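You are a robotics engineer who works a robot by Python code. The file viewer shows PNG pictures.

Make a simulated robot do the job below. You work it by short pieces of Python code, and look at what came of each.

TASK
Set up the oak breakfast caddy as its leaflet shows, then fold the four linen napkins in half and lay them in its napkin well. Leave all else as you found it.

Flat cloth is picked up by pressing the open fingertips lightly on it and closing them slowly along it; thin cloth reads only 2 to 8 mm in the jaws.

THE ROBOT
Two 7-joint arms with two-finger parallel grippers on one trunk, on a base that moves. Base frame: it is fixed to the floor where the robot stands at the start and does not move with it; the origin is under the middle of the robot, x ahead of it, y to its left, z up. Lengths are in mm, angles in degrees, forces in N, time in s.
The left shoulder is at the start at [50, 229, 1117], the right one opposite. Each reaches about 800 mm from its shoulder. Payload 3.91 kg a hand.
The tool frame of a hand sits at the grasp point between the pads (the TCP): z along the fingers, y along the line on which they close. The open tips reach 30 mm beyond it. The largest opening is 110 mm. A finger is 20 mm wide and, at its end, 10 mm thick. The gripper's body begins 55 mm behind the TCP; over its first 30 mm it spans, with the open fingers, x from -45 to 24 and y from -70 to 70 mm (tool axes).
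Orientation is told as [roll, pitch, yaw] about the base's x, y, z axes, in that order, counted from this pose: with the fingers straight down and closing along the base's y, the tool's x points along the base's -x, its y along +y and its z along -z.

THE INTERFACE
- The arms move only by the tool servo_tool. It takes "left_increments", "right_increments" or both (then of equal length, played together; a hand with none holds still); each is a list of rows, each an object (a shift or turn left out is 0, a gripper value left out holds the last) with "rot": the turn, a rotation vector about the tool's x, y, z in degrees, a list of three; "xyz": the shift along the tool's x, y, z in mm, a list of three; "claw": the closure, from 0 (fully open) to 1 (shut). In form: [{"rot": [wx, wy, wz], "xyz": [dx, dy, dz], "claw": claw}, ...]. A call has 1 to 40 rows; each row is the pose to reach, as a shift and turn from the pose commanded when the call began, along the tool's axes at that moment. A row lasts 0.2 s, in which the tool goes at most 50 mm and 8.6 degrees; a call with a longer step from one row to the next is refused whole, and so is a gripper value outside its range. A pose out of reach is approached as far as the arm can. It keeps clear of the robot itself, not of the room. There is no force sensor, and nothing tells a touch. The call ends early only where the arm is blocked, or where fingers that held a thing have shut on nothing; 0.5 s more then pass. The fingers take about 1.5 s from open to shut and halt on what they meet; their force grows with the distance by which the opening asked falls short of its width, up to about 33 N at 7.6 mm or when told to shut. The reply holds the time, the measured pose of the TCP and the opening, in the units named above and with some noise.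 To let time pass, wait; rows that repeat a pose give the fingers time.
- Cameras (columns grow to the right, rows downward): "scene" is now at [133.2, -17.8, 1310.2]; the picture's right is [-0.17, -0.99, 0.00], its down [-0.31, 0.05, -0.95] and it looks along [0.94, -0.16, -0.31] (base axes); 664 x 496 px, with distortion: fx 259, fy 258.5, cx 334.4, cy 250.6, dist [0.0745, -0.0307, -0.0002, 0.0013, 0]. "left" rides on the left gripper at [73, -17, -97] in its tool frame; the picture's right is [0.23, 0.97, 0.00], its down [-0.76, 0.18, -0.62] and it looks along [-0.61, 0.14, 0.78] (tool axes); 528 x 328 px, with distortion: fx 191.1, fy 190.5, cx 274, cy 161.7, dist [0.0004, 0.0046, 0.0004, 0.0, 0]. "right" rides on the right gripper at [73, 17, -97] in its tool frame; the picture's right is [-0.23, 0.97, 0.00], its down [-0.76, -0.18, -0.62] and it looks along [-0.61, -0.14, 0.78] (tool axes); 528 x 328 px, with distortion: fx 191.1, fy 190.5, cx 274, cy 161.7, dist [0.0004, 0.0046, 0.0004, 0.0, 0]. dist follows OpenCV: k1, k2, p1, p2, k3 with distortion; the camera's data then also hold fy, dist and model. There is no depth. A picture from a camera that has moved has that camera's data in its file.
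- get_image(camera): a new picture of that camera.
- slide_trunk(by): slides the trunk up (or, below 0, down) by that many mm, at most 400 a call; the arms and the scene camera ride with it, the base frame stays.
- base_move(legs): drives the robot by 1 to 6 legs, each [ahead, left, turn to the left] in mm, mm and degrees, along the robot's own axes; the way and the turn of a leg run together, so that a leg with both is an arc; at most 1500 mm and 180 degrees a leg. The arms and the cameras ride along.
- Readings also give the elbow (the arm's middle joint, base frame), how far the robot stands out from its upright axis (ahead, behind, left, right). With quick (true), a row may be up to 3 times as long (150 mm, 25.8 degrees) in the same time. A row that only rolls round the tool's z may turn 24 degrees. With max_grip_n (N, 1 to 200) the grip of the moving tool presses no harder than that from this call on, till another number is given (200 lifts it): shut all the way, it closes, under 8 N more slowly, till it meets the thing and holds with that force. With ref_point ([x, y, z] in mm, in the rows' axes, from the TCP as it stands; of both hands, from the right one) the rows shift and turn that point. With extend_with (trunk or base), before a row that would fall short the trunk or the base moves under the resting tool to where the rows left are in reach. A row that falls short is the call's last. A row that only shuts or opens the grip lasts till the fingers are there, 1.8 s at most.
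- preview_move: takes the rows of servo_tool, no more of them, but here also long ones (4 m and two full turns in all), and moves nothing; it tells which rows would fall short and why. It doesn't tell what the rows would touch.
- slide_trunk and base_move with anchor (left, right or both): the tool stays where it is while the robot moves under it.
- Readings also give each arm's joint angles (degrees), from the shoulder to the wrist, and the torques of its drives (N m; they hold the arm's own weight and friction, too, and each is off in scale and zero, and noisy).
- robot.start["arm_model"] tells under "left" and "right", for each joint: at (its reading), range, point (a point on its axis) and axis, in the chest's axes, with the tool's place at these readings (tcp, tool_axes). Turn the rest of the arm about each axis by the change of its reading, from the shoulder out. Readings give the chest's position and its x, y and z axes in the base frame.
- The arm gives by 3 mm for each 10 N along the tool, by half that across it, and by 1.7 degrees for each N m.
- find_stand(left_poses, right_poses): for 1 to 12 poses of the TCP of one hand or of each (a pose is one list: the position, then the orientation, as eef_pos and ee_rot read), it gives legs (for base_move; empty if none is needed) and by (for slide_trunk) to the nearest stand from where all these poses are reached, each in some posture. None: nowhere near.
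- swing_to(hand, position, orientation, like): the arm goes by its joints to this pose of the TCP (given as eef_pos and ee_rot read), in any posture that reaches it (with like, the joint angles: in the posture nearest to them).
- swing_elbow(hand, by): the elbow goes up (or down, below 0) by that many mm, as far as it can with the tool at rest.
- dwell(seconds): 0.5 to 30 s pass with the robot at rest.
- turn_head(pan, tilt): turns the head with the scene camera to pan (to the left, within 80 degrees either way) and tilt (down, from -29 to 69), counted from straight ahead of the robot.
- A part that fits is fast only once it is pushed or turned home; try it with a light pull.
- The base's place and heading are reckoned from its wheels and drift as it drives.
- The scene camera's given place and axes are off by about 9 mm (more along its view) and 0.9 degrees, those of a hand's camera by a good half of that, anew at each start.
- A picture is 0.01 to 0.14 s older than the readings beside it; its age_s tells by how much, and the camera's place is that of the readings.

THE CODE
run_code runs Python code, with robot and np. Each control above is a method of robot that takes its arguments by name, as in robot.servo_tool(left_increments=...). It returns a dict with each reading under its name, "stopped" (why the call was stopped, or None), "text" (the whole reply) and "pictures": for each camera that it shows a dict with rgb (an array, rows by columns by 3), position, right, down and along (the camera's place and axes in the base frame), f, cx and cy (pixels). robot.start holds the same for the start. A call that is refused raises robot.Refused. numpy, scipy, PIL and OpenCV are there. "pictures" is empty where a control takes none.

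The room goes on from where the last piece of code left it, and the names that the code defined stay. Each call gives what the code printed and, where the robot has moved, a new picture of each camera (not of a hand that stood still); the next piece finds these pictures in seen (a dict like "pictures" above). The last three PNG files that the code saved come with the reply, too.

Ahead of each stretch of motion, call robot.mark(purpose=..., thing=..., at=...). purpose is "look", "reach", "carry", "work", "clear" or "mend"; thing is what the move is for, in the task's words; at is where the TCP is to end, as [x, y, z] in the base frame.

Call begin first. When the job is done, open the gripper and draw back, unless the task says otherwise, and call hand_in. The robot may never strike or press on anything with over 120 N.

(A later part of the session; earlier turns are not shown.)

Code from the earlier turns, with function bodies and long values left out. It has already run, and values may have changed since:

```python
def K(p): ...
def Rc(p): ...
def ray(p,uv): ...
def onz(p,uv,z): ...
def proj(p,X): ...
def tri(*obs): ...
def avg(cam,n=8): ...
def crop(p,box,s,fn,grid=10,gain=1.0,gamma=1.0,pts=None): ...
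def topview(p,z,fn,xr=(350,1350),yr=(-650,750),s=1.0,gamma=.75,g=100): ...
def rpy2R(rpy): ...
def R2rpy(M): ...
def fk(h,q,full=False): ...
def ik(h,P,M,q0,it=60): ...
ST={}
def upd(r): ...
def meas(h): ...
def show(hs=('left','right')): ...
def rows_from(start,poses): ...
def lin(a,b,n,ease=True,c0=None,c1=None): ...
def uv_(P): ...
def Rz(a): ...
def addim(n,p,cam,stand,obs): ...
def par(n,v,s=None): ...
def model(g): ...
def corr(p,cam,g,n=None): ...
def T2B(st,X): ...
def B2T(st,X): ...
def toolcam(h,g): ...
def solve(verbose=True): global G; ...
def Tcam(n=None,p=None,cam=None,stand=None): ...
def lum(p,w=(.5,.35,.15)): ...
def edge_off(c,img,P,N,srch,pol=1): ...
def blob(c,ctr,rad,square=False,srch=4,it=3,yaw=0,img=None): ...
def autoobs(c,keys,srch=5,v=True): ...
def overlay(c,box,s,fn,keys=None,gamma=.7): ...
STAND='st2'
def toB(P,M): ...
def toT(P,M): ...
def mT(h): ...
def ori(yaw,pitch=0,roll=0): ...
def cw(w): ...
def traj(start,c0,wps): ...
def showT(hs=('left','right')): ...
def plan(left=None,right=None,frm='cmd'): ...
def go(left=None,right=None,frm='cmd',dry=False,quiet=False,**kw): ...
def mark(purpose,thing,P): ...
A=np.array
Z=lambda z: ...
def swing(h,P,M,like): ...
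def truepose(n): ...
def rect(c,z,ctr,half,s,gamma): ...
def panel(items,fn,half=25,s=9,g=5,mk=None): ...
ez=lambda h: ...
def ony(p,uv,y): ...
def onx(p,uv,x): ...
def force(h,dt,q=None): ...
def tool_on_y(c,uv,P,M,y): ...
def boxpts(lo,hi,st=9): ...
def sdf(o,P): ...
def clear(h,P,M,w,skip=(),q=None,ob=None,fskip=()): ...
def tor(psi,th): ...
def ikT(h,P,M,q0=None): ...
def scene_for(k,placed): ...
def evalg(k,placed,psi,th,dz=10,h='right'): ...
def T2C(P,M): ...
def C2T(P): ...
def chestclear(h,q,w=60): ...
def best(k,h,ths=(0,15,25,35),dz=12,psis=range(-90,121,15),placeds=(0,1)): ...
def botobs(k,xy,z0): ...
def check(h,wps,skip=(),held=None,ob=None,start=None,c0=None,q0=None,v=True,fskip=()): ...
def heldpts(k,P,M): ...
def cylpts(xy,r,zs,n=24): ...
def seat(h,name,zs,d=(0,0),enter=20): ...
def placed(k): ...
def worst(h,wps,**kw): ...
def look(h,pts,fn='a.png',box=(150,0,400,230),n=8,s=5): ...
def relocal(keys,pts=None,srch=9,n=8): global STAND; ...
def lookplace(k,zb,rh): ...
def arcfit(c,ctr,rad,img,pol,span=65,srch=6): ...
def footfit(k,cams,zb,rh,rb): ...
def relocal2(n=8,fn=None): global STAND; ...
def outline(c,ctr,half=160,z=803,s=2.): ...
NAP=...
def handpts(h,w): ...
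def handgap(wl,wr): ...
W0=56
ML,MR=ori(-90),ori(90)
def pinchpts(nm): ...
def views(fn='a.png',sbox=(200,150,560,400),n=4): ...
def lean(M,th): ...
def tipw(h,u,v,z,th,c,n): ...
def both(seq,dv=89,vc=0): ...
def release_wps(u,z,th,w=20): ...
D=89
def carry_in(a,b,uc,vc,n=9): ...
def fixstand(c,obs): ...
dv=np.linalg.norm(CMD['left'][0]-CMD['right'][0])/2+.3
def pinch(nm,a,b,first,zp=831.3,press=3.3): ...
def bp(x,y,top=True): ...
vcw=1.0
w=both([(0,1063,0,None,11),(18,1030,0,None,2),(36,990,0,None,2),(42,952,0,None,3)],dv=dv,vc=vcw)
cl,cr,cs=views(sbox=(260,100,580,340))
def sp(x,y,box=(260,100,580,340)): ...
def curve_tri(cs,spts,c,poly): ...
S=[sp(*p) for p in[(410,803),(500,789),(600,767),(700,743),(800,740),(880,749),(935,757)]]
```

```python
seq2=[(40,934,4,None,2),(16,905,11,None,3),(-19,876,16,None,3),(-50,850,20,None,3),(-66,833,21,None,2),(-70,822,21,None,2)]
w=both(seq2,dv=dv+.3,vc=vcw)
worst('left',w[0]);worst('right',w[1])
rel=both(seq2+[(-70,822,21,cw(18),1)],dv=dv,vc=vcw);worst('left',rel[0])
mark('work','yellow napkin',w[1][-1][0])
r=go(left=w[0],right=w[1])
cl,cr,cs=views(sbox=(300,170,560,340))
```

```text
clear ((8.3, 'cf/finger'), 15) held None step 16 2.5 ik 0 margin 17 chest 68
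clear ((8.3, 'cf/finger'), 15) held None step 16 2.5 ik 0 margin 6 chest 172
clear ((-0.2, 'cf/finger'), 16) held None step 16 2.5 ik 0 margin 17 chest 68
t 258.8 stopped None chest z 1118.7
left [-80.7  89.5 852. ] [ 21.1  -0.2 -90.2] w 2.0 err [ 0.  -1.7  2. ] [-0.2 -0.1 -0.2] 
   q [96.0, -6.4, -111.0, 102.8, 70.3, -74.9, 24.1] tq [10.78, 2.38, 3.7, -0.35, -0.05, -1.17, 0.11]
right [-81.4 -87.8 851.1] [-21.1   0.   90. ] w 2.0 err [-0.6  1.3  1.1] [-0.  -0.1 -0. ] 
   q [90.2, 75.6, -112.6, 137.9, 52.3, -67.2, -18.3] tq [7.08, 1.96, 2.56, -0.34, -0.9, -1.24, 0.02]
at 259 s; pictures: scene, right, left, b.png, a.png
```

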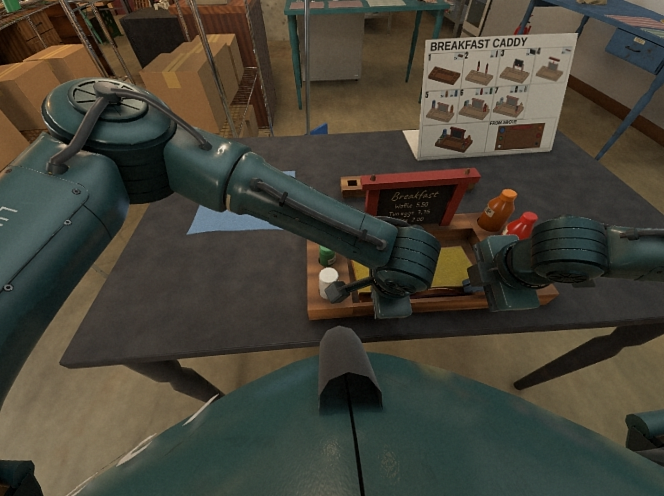

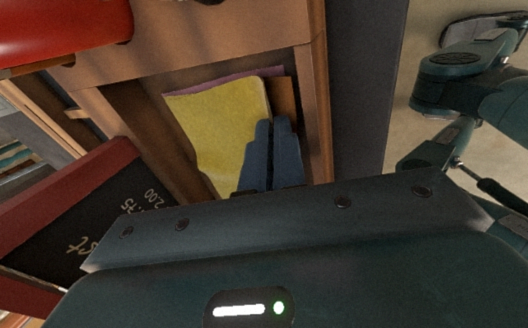

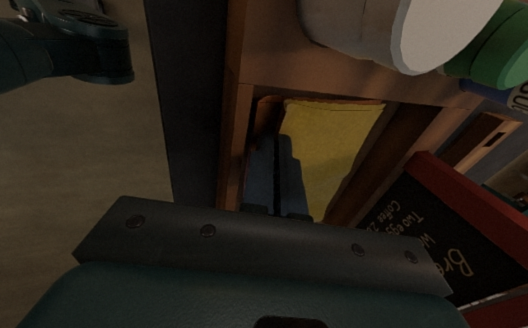

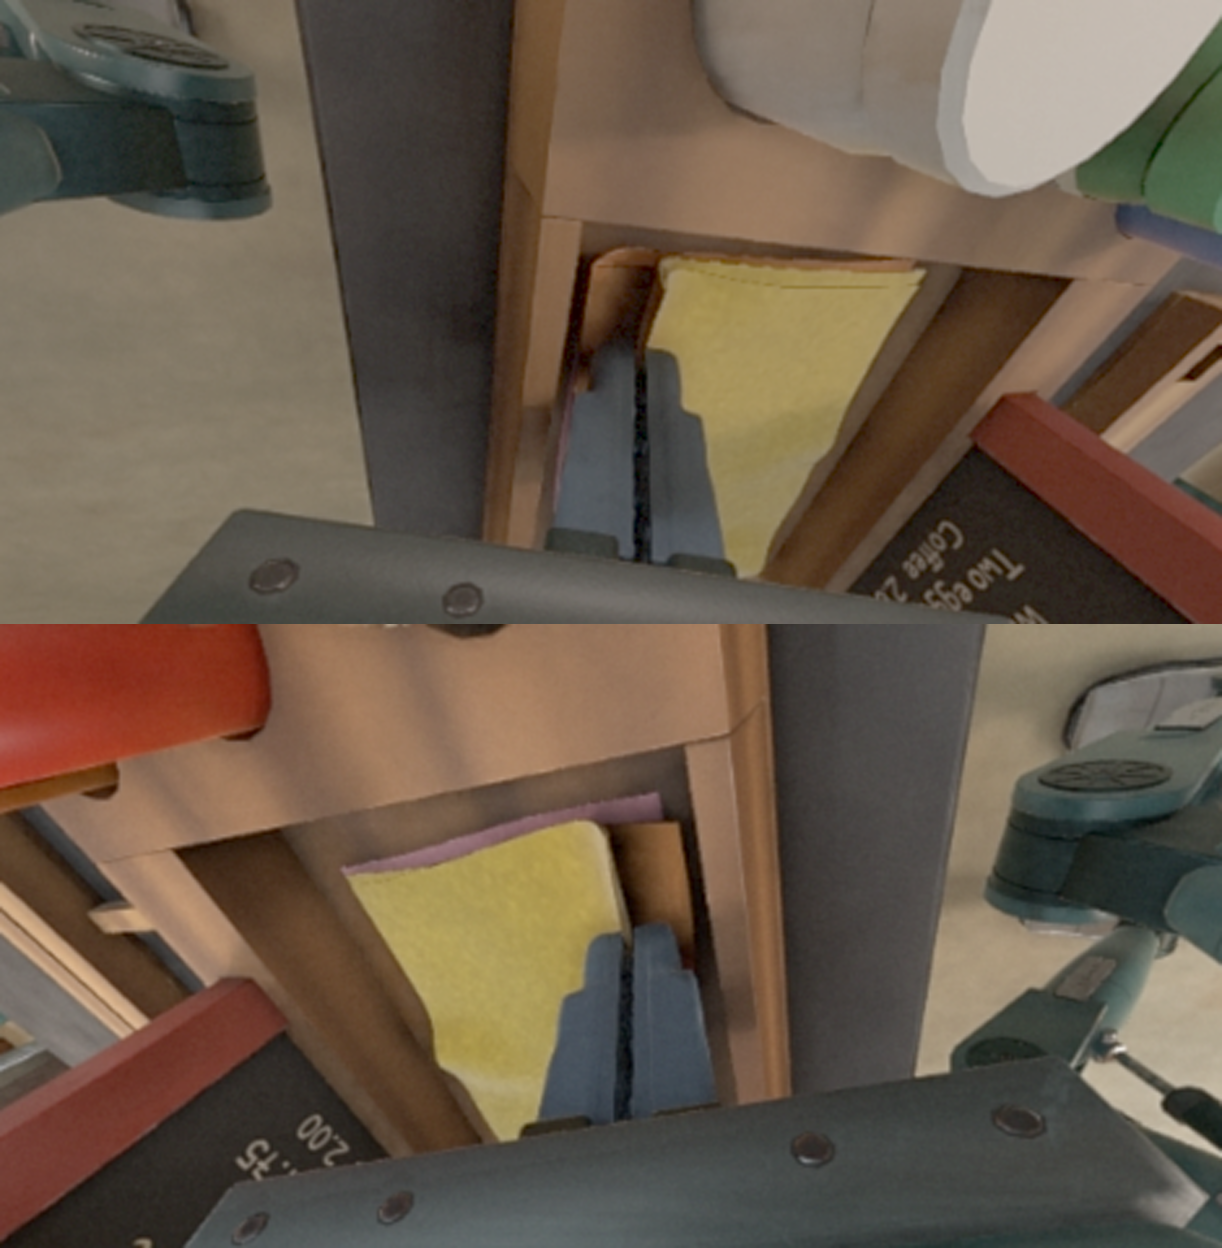

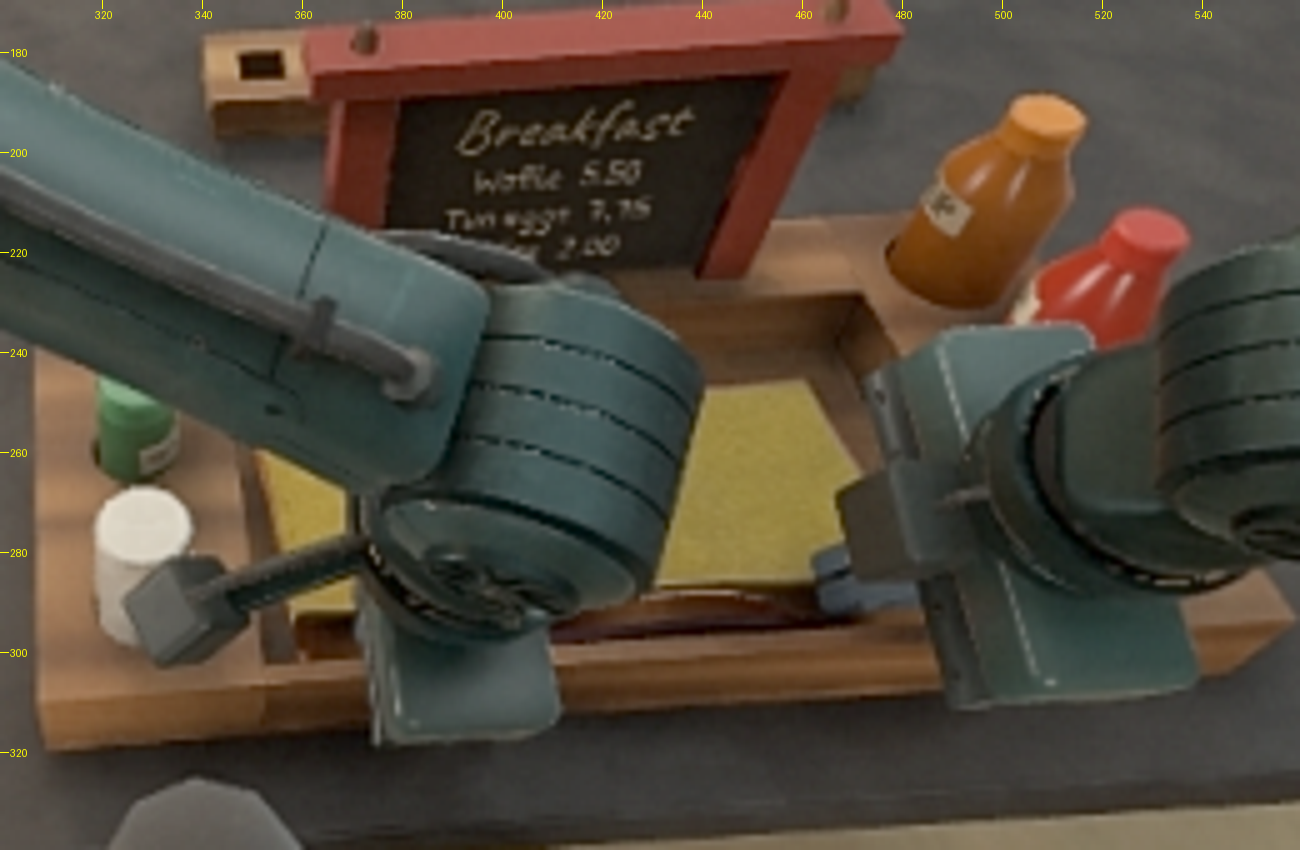

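```python
w=both([(-68.5,823,21,cw(16),1),(-68.5,823,21,None,1),(-80,861,19,None,3),(-76,915,8,None,3)],dv=dv+.3,vc=vcw)
worst('left',w[0]);worst('right',w[1])
mark('clear','yellow napkin',w[1][-1][0])
r=go(left=w[0],right=w[1])
cl,cr,cs=views(sbox=(300,170,560,340))
```

```text
clear ((2.2, 'cf/finger'), 1) held None step 22 4.8 ik 0 margin 17 chest 66
clear ((2.2, 'cf/finger'), 1) held None step 22 4.8 ik 0 margin 4 chest 168
t 260.9 stopped None chest z 1118.3
left [-80.7  92.  944.6] [  8.1   0.1 -89.9] w 16.0 err [-0.6  0.8 -0.1] [ 0.1 -0.1  0.1] 
   q [100.7, -1.1, -96.8, 98.8, 91.5, -82.9, 9.2] tq [12.0, 1.66, 5.84, -0.63, -0.29, -0.07, 0.14]
right [-80.1 -88.  945.6] [-7.9  0.  90.1] w 16.0 err [0.1 1.2 0.9] [-0.   0.1  0.1] 
   q [106.1, 72.8, -104.2, 132.2, 87.5, -83.7, -30.4] tq [7.79, -2.35, 3.0, -0.76, -0.29, 0.15, 0.01]
at 261 s; pictures: scene, right, left, b.png, a.png
```

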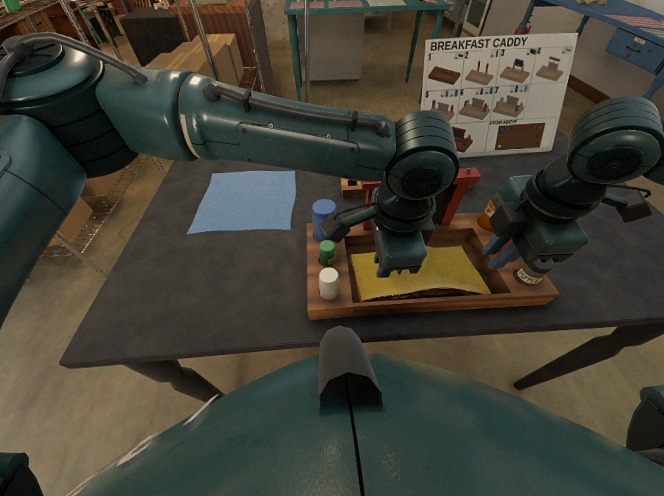

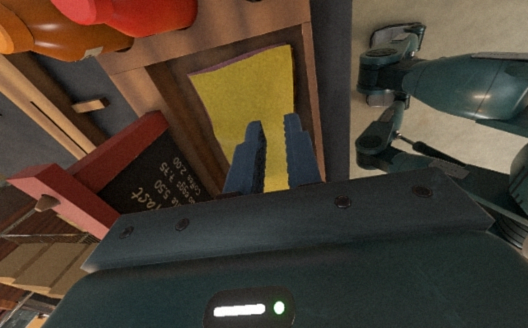

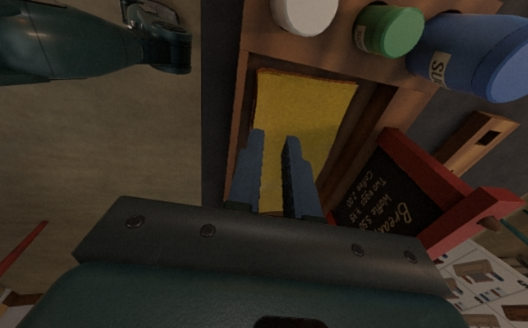

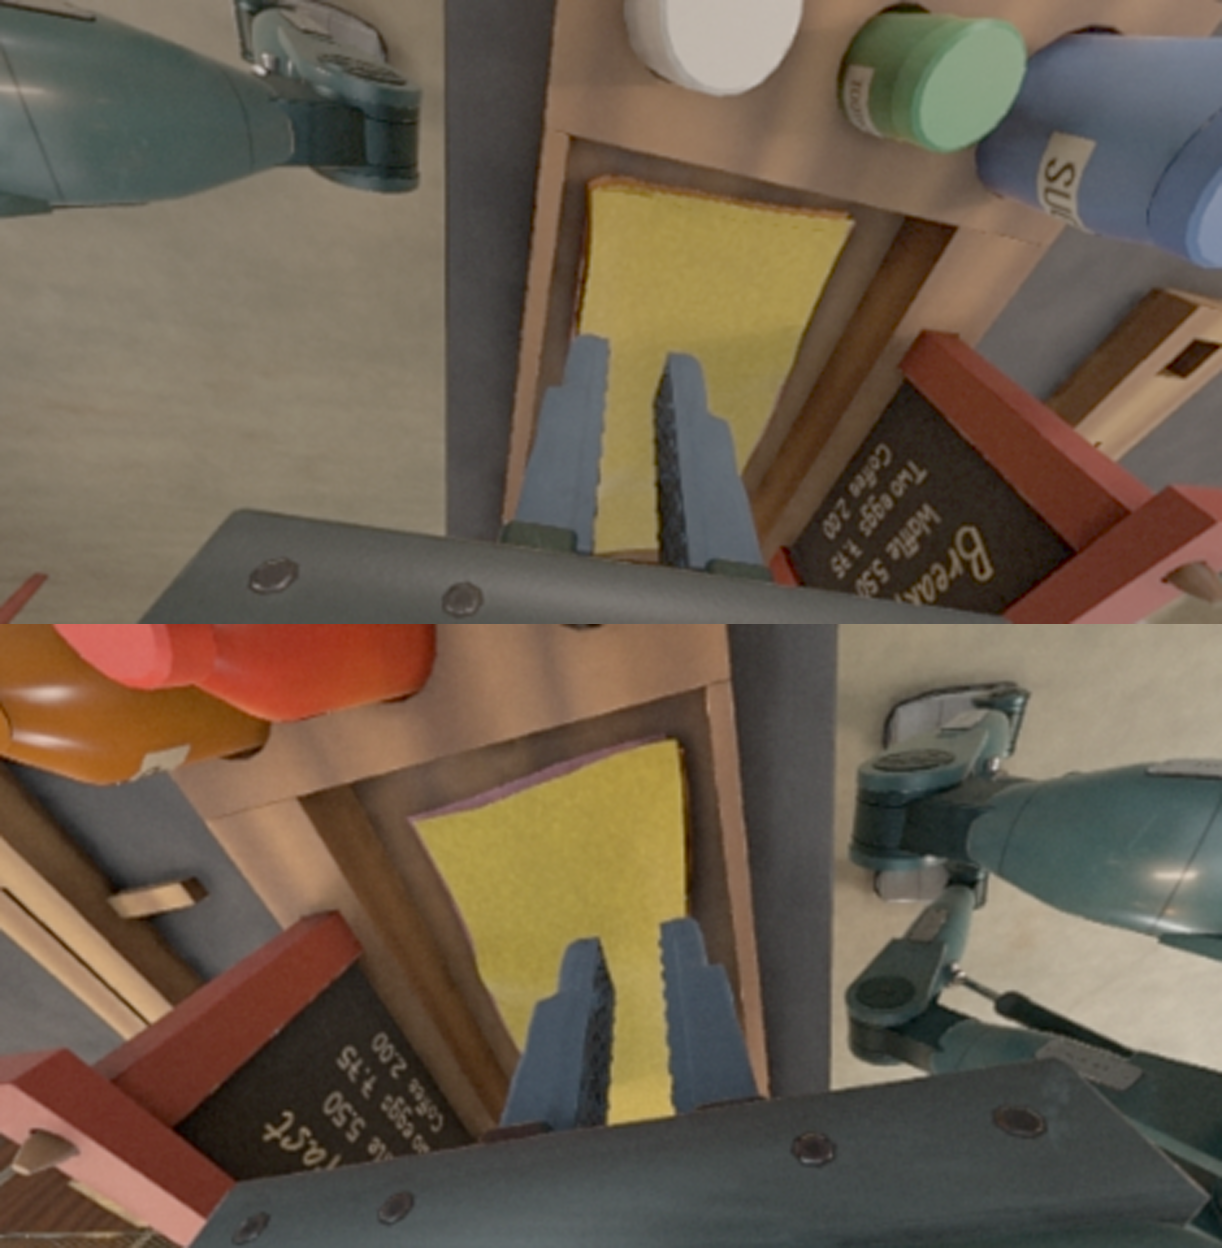

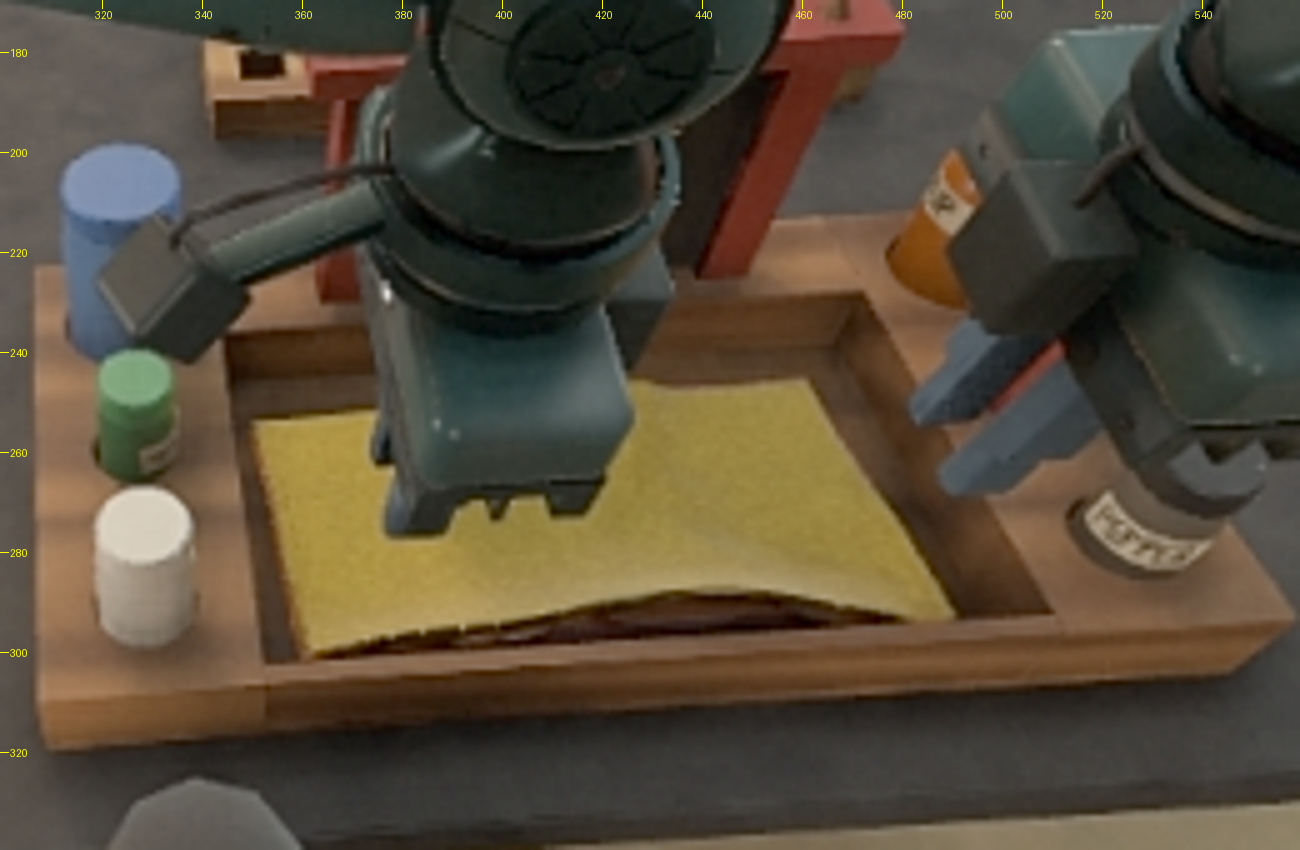

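```python
print([onx(cs,sp(*p,box=(300,170,560,340)),-84).round(0) for p in[(305,655),(500,622),(700,590),(850,607),(955,617)]])
wl=[(A([-55,135,1005.]),lean(ML,3),cw(30),3),(A([42,342,1035.]),ML,cw(W0),7)]
wr=[(A([-55,-45,1005.]),lean(MR,3),cw(30),3),(A([42,162,1035.]),MR,cw(W0),7)]
worst('left',wl);worst('right',wr)
print(NAP['blue'],pinchpts('blue'))
for px in [(212,172),(295,171),(290,229),(188,233)]: print(onz(cs,px,803).round(1))
```

```text
[array([-84., 124., 814.]), array([-84.,  50., 830.]), array([-84., -21., 844.]), array([-84., -84., 825.]), array([ -84., -130.,  811.])]
clear ((68.2, 'salt/finger'), 1) held None step 41 2.1 ik 0 margin 18 chest 101
clear ((31.3, 'rail/finger'), 8) held None step 41 2.1 ik 0 margin 14 chest 180
{'vc': 385, 'uL': 266.5, 'uR': 261} (array([266.5, 474. ,   0. ]), array([261., 296.,   0.]))
[395.6 512.6 803. ]
[382.4 261.6 803. ]
[133.8 269.2 803. ]
[140.1 514.5 803. ]
at 261 s; pictures: none, as the robot has not moved
```

```python
mark('reach','blue napkin',A([261,296,831.]))
r=go(left=wl,right=wr)
upd(robot.base_move(legs=[[122,130,0]]))
print(ST['robot x, y, heading'],ST['stopped'] if 'stopped' in ST else None)
cs=relocal2();showT()
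overlay(cs,(300,180,660,440),3.5,'a.png',None) if False else None
```

```text
t 263.4 stopped None chest z 1119.2
left [  41.6  342.7 1034.8] [ -0.1   0.1 -90.1] w 56.4 err [-0.4  0.7 -0.2] [ 0.1  0.1 -0.1] 
   q [104.7, 36.1, -91.3, 92.7, 102.2, -96.9, -33.3] tq [13.54, -0.43, 5.72, -0.62, -0.2, -0.08, 0.15]
right [  41.4  162.6 1035.1] [ 0.   0.  90.1] w 56.4 err [-0.6  0.6  0.1] [0.  0.  0.1] 
   q [108.5, 14.9, -96.5, 81.6, 107.8, -91.0, -23.8] tq [15.84, 1.01, 3.79, -1.56, -0.1, 0.12, 0.0]
[500.1, 459.1, -16.2] None
stand shift [-3.53 -2.38 -0.24] inliers 44 of 64
robot in T [-319.1  317.1 1119.3] 0.23
t 265.4 stopped None chest z 1119.3
left [ 160.7  475.5 1034.6] [  0.    0.1 -90.2] w 56.4 err [0. 0. 0.] [0. 0. 0.] 
   q [104.7, 36.0, -91.3, 92.8, 102.2, -96.9, -33.2] tq [13.43, -0.16, 5.84, -1.02, -0.11, -0.05, 0.08]
right [ 160.5  296.  1034.9] [ 0.  0. 90.] w 56.4 err [0. 0. 0.] [0. 0. 0.] 
   q [108.5, 14.9, -96.5, 81.7, 107.8, -91.0, -23.8] tq [15.21, 0.76, 3.95, -1.79, -0.06, -0.02, 0.02]
at 265 s; pictures: scene, right, left
```

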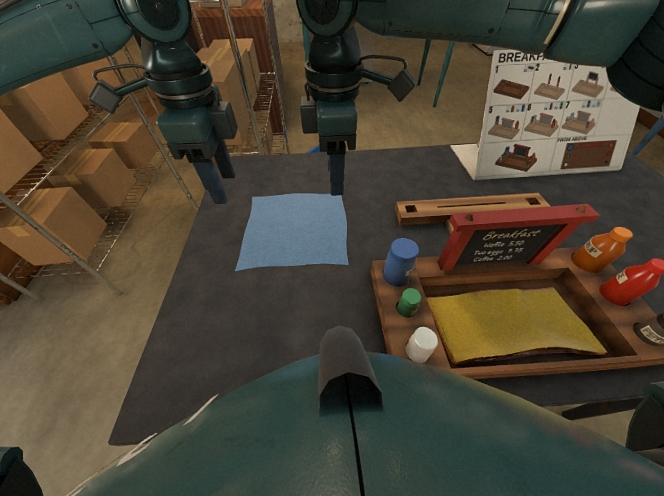

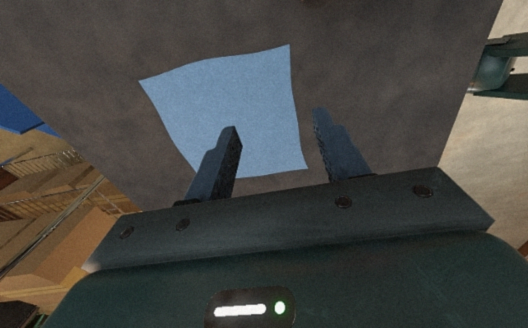

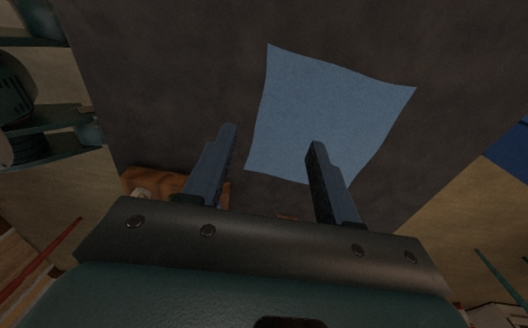

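```python
cl=Tcam(p=avg('left',6),cam='left',stand=STAND);cr=Tcam(p=avg('right',6),cam='right',stand=STAND)
overlay(cs,(220,170,664,400),2.9,'a.png')
crop(cl,(220,30,440,200),4,'b.png',grid=20,gamma=.6);crop(cr,(120,30,340,200),4,'c.png',grid=20,gamma=.8)
def bluemask(c):
    x=c['rgb'].astype(float);return (x[...,2]-x[...,0])/(x.sum(2)+1)
for nm,c,pts in(('L',cl,[(267.5,43.5),(416.5,87.5),(243.5,169.5)]),('R',cr,[(289.5,44),(138,80.5),(307.5,168.5)]),('S',cs,[(253,196),(342,194),(348.5,264.5),(235.5,270)])):
    print(nm,[onz(c,p,803).round(1) for p in pts])
```

```text
L [array([140.9, 516.9, 803. ]), array([392.8, 509.8, 803. ]), array([136.5, 267.7, 803. ])]
R [array([132. , 271.9, 803. ]), array([384. , 266.4, 803. ]), array([135.5, 520.6, 803. ])]
S [array([391.4, 509.2, 803. ]), array([379.1, 260.5, 803. ]), array([132.1, 269.4, 803. ]), array([138.4, 516.5, 803. ])]
at 265 s; pictures: a.png, b.png, c.png
```

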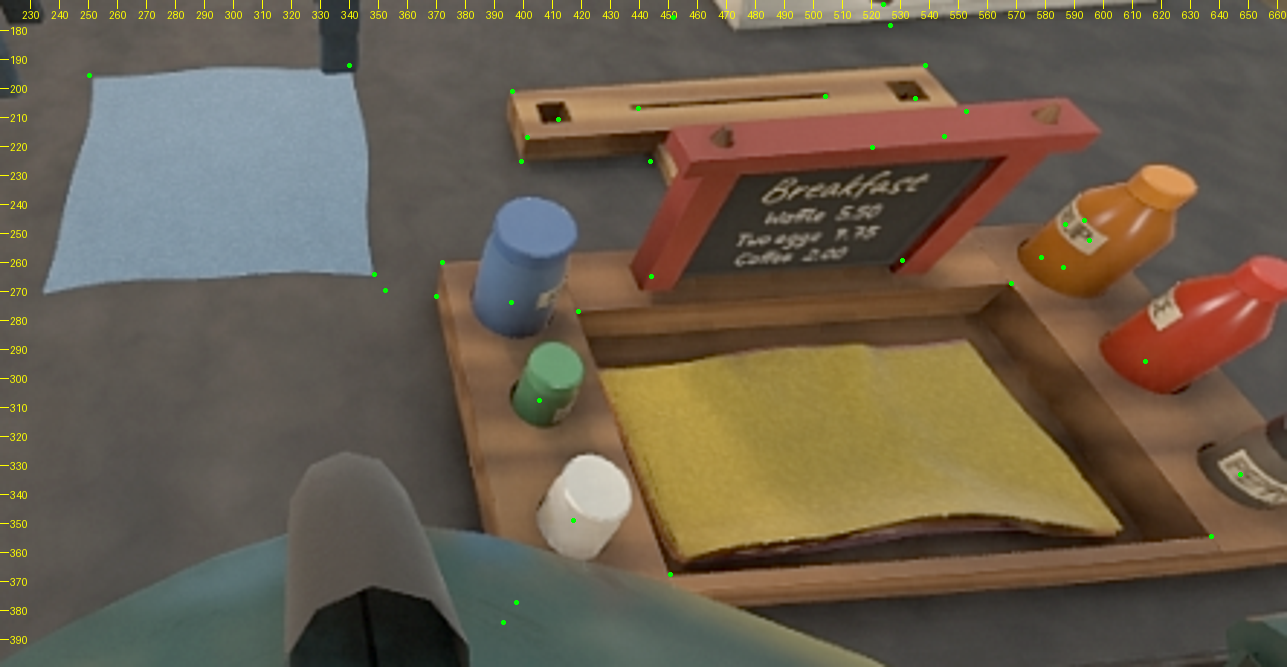

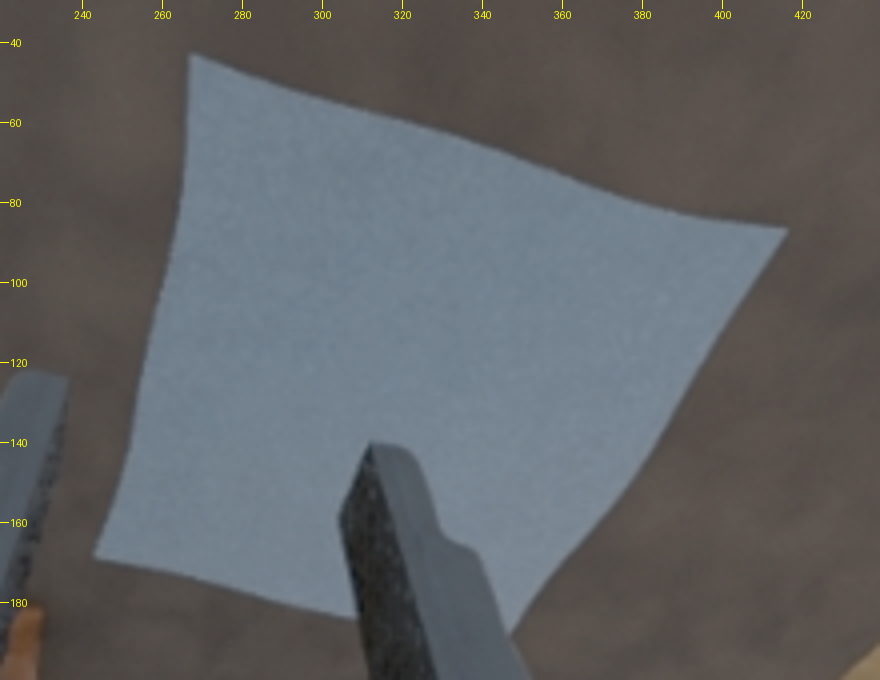

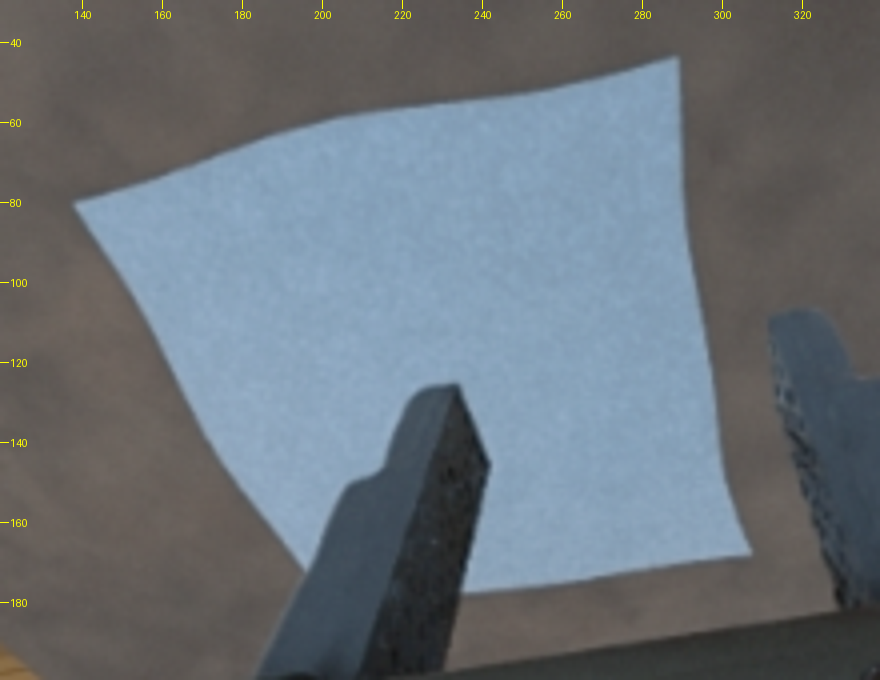

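```python
a=A([268.5,390+D,0.]);b=A([261.5,390-D,0.])
first=lambda p,M:[(p+A([-15,0,945]),M,None,5)]
for h,p,M in(('left',a,ML),('right',b,MR)): worst(h,first(p,M)+[(p+Z(843),None,None,3),(p+Z(831.3),None,None,3)])
pinch('blue',a,b,first)
cl,cr,cs=views(sbox=(180,140,420,320))
```

```text
clear ((-0.1, 'table/finger'), 11) held None step 43 0.1 ik 0 margin 19 chest 229
clear ((-0.1, 'table/finger'), 11) held None step 43 0.0 ik 0 margin 23 chest 169
t 267.8 stopped None chest z 1117.3
left [268.8 479.1 835.6] [  0.4   0.3 -90.2] w 56.1 err [0.3 0.1 4.3] [ 0.3 -0.4 -0.2] 
   q [84.4, 21.2, -98.5, 58.8, 90.5, -78.2, -52.5] tq [11.98, 0.38, 3.46, -0.11, -0.26, 0.38, 0.13]
right [261.7 301.1 834. ] [ 0.  -0.1 89.9] w 56.4 err [0.2 0.1 2.7] [ 0.1 -0.  -0.1] 
   q [85.5, 0.2, -104.0, 44.9, 96.9, -76.9, -45.1] tq [15.26, -0.13, 1.99, -0.82, -0.23, 0.23, 0.01]
t 276.2 stopped None chest z 1117.1
left [269.6 478.8 835.6] [  0.4   0.3 -89.8] w 2.0 err [ 1.1 -0.2  3.3] [ 0.3 -0.4  0.2] 
   q [84.3, 21.1, -98.3, 58.6, 90.4, -78.4, -52.2] tq [12.8, 0.47, 3.39, 0.43, 0.12, -0.17, 0.11]
right [261.5 301.3 834. ] [-0.2 -0.1 89.8] w 3.1 err [-0.   0.3  3.3] [ 0.1 -0.2 -0.2] 
   q [85.5, 0.4, -103.8, 45.4, 96.6, -76.8, -44.7] tq [15.13, 0.6, 1.7, -1.21, -0.55, 0.27, -0.01]
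at 276 s; pictures: scene, right, left, b.png, a.png
```

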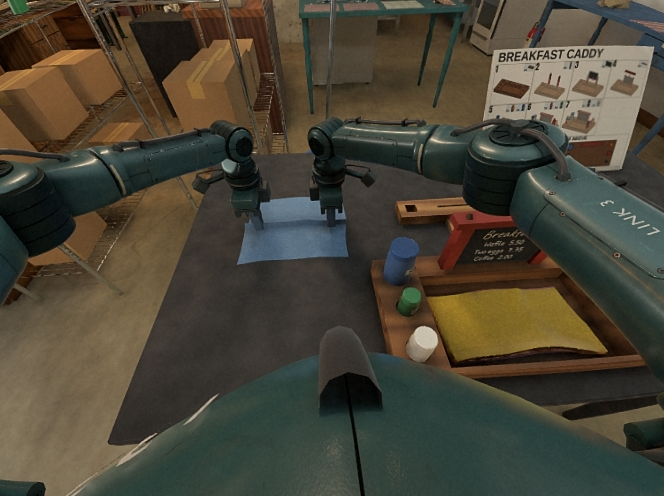

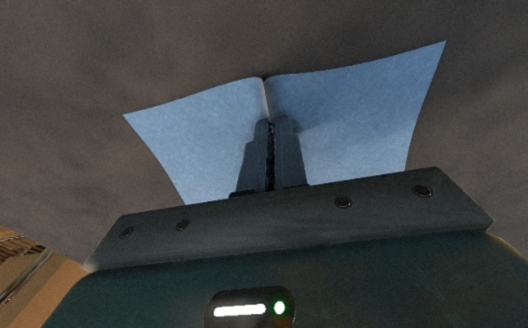

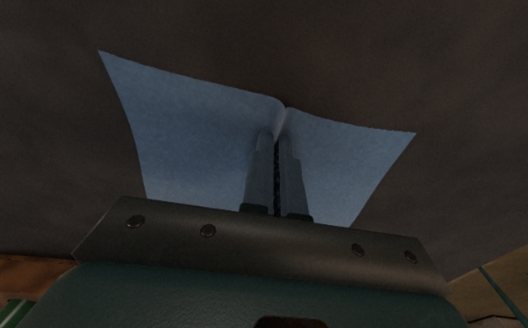

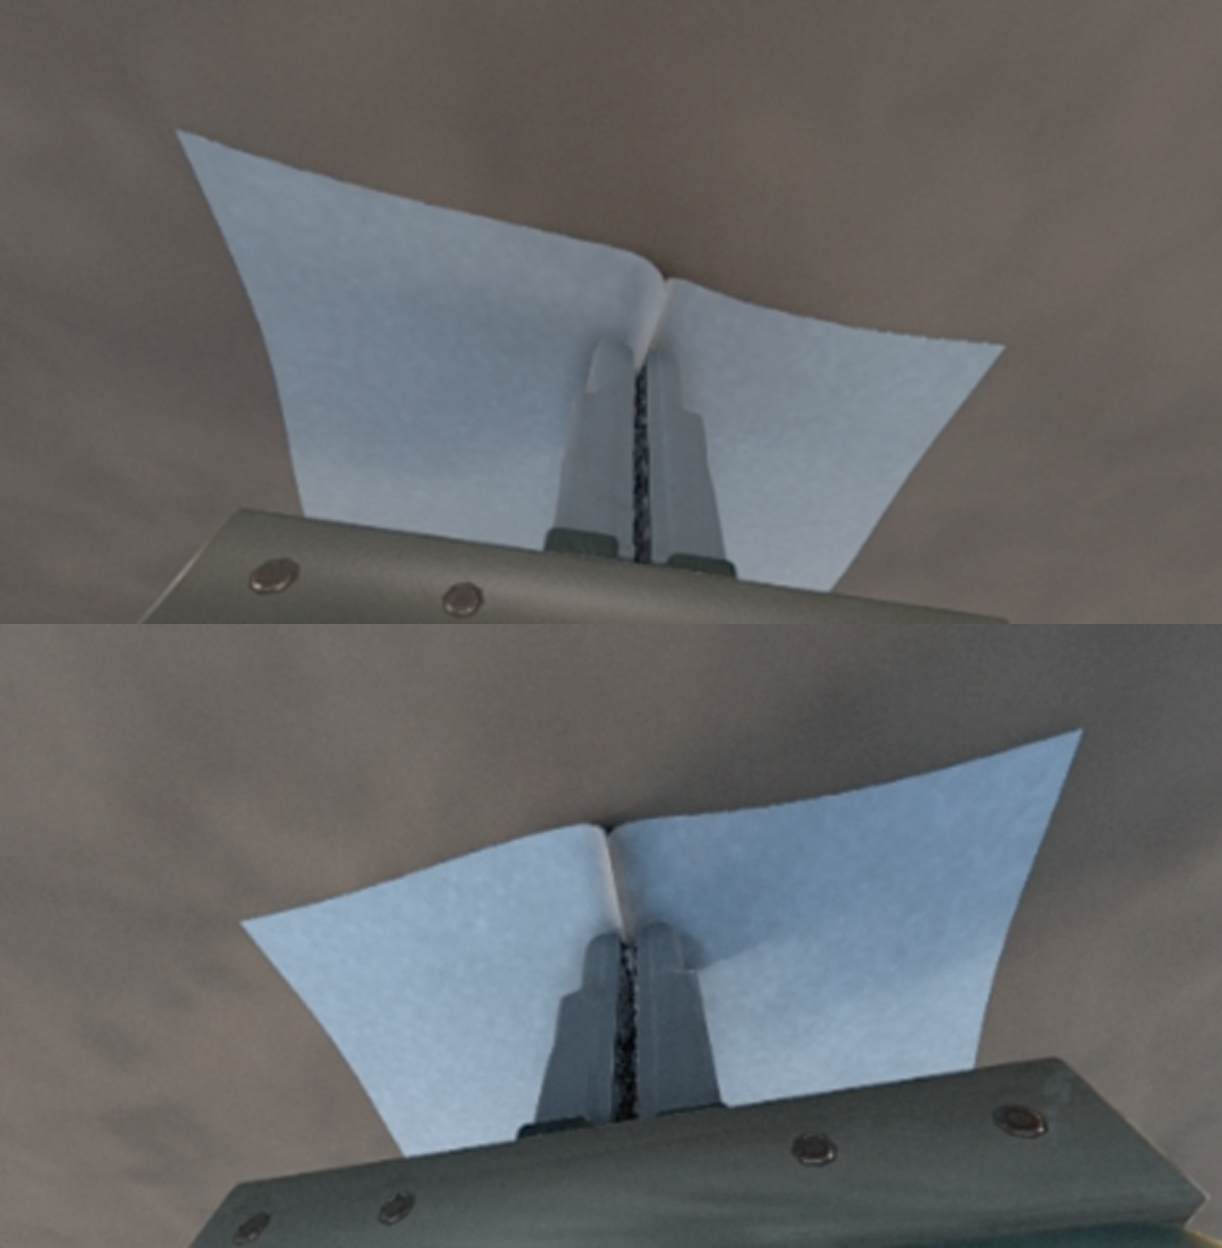

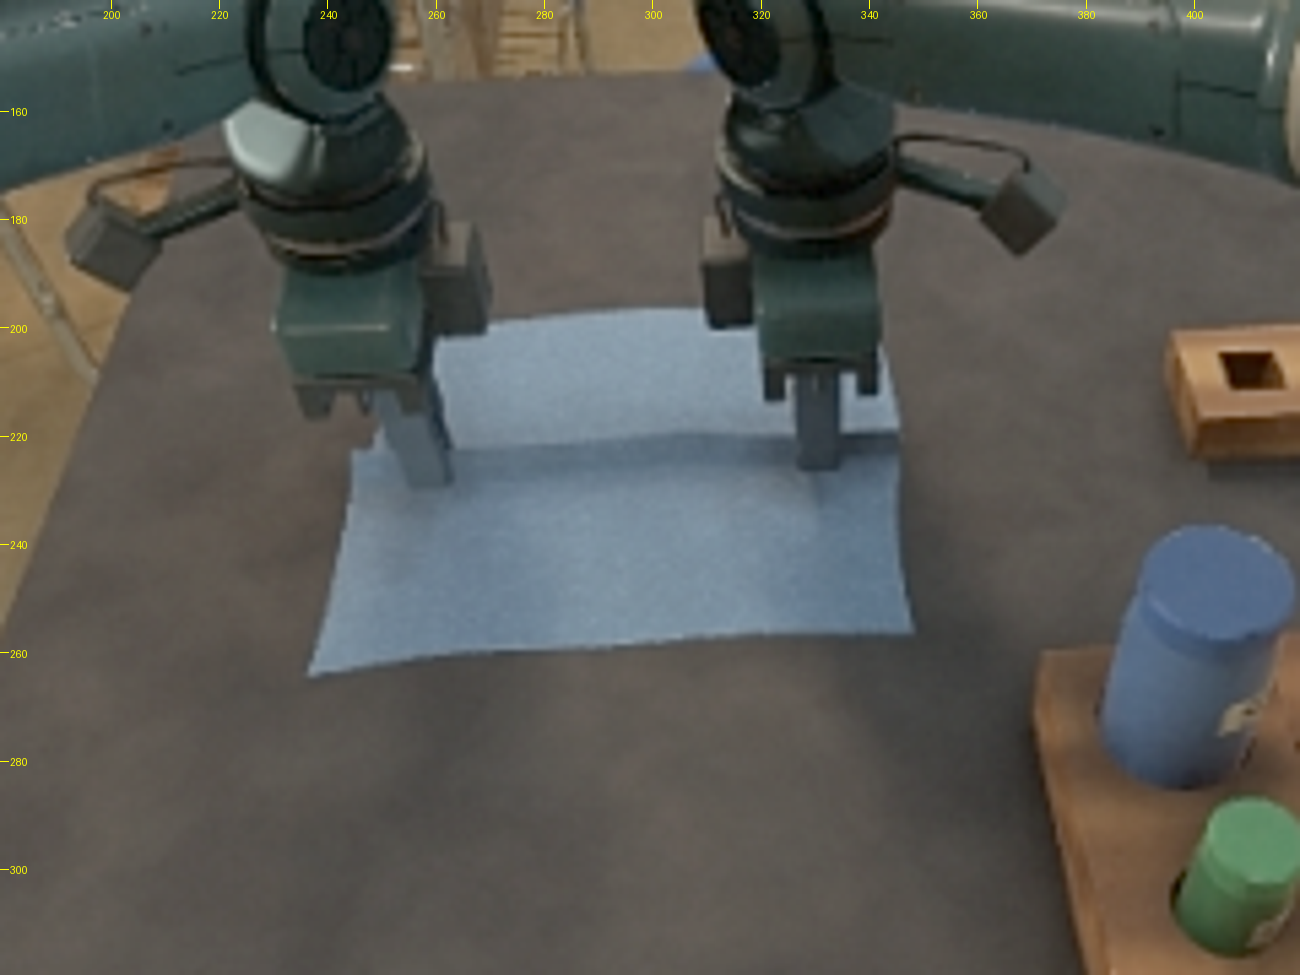

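```python
dv=np.linalg.norm(a-b)/2+.4
wl,wr=carry_in(a,b,88,337,7)
worst('left',wl);worst('right',wr)
mark('carry','blue napkin',wr[-1][0])
r=go(left=wl,right=wr)
cl,cr,cs=views(sbox=(140,60,660,420))
```

```text
clear ((11.7, 'table/finger'), 1) held None step 39 0.0 ik 0 margin 14 chest 160
clear ((10.4, 'table/finger'), 1) held None step 37 0.0 ik 0 margin 18 chest 152
t 279.5 stopped None chest z 1119.4
left [  88.3  426.  1098.4] [ -0.1  -0.1 -89.8] w 2.0 err [ 0.3 -0.5  0.4] [-0.1  0.1  0.2] 
   q [111.4, 32.7, -85.1, 102.1, 111.5, -101.8, -17.7] tq [11.35, 0.02, 5.16, -1.93, -0.11, -0.41, 0.05]
right [  87.7  247.7 1098.5] [-0.2 -0.1 89.9] w 2.0 err [-0.3  0.2  0.5] [ 0.1 -0.2 -0.1] 
   q [116.5, 27.0, -91.3, 99.6, 115.0, -96.4, -15.9] tq [12.63, -0.24, 3.32, -2.55, -0.08, -0.47, -0.02]
at 281 s; pictures: scene, right, left, b.png, a.png
```

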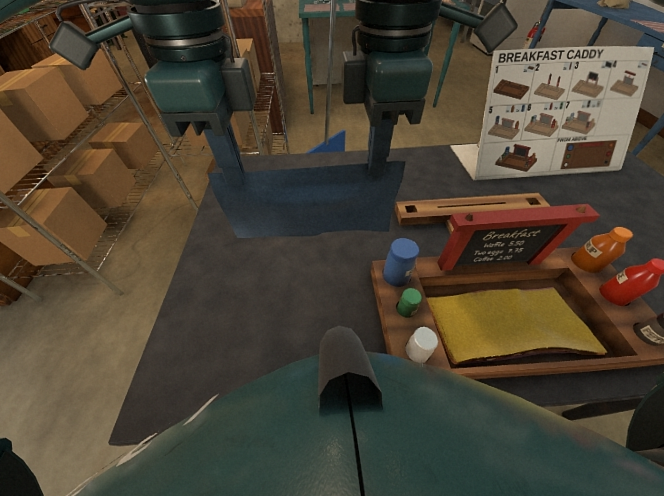

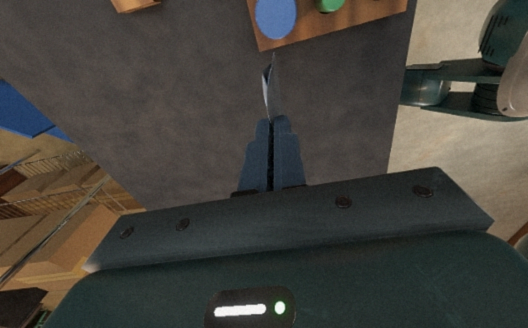

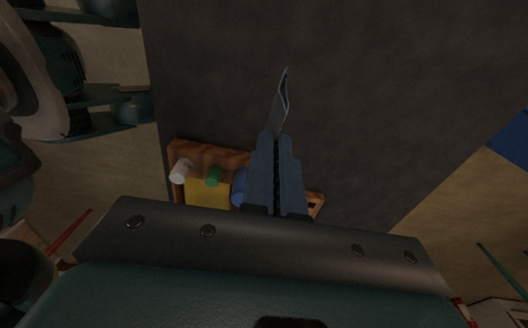

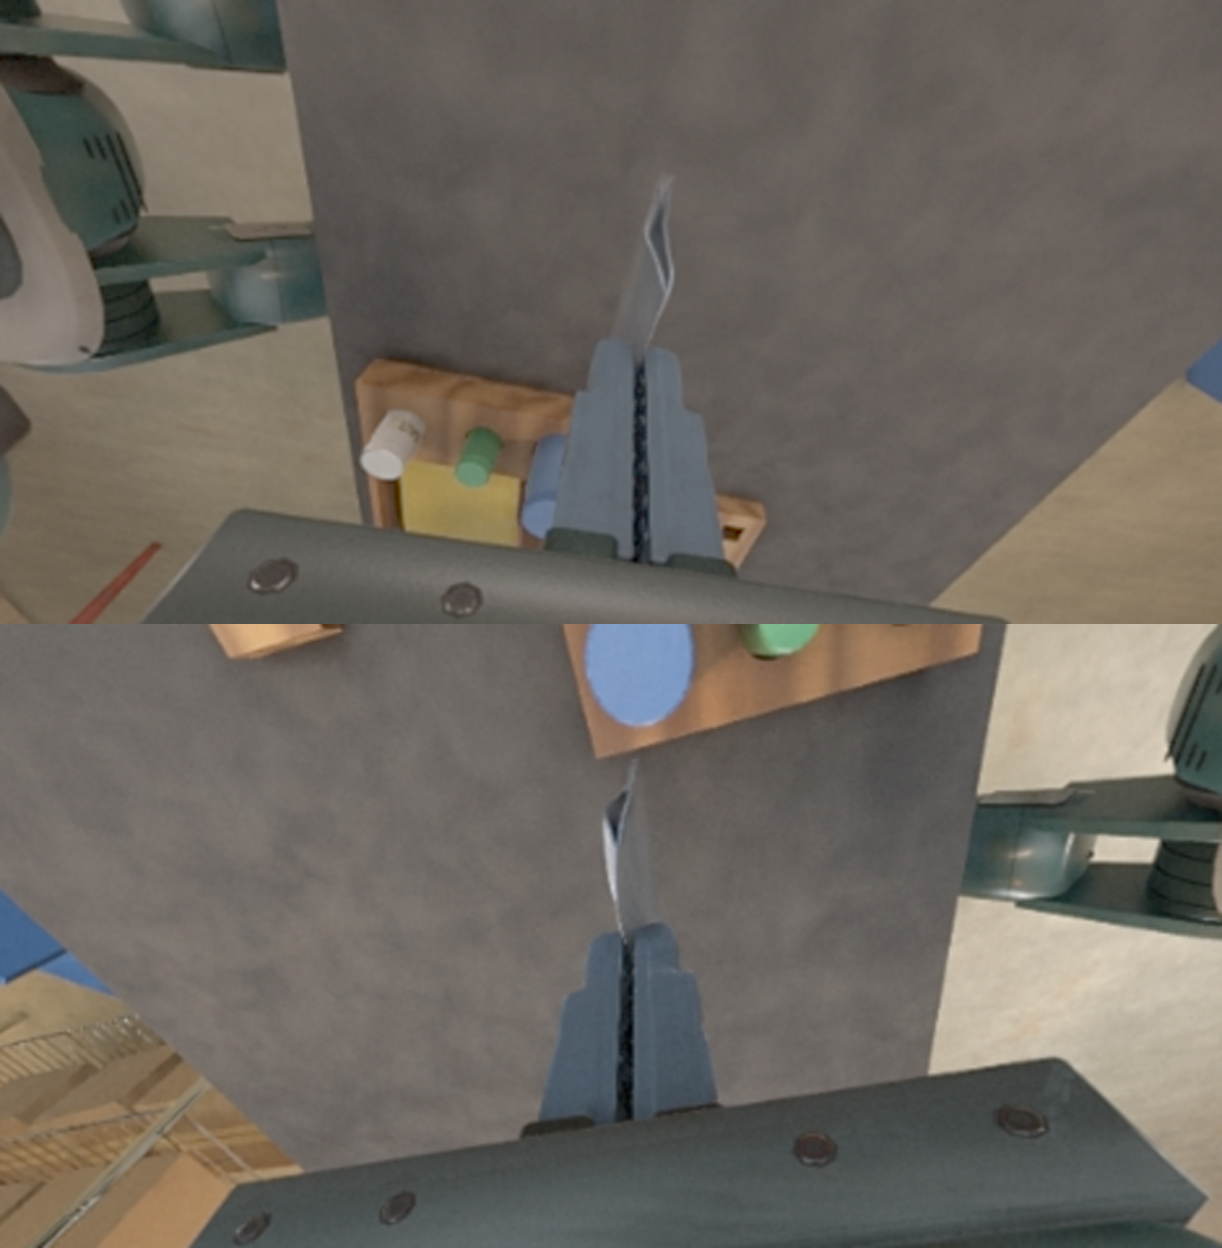

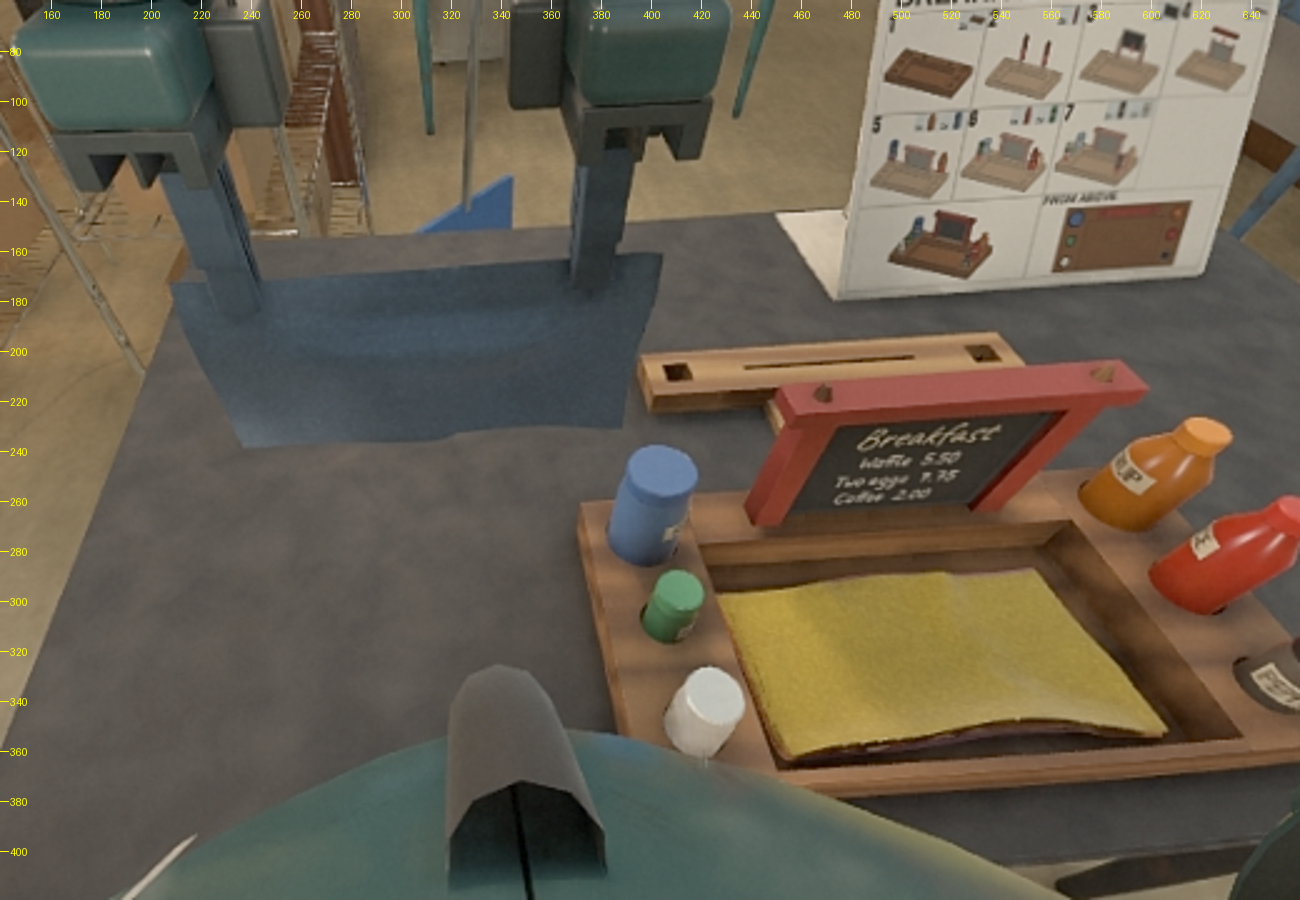

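```python
mark('carry','blue napkin',A([-38,30,1098.]))
upd(robot.base_move(legs=[[-126,-217,0]]))
cs=relocal2();showT()
overlay(cs,(200,130,560,380),3.6,'a.png')
```

```text
stand shift [ 4.75  1.05 -0.03] inliers 67 of 84
robot in T [-443.4   99.9 1119.3] 0.36
t 283.6 stopped None chest z 1119.3
left [ -36.3  210.2 1098. ] [ -0.1  -0.1 -89.6] w 2.0 err [0. 0. 0.] [0. 0. 0.] 
   q [111.3, 32.8, -85.2, 102.2, 111.5, -101.7, -17.7] tq [11.63, 0.77, 4.97, -1.66, -0.24, -0.5, 0.11]
right [ -35.9   31.5 1098.3] [-0.1 -0.1 90.2] w 2.0 err [0. 0. 0.] [0. 0. 0.] 
   q [116.4, 27.0, -91.3, 99.6, 115.0, -96.3, -16.0] tq [13.23, 0.71, 3.21, -2.39, -0.21, -0.45, -0.01]
at 284 s; pictures: scene, right, left, a.png
```

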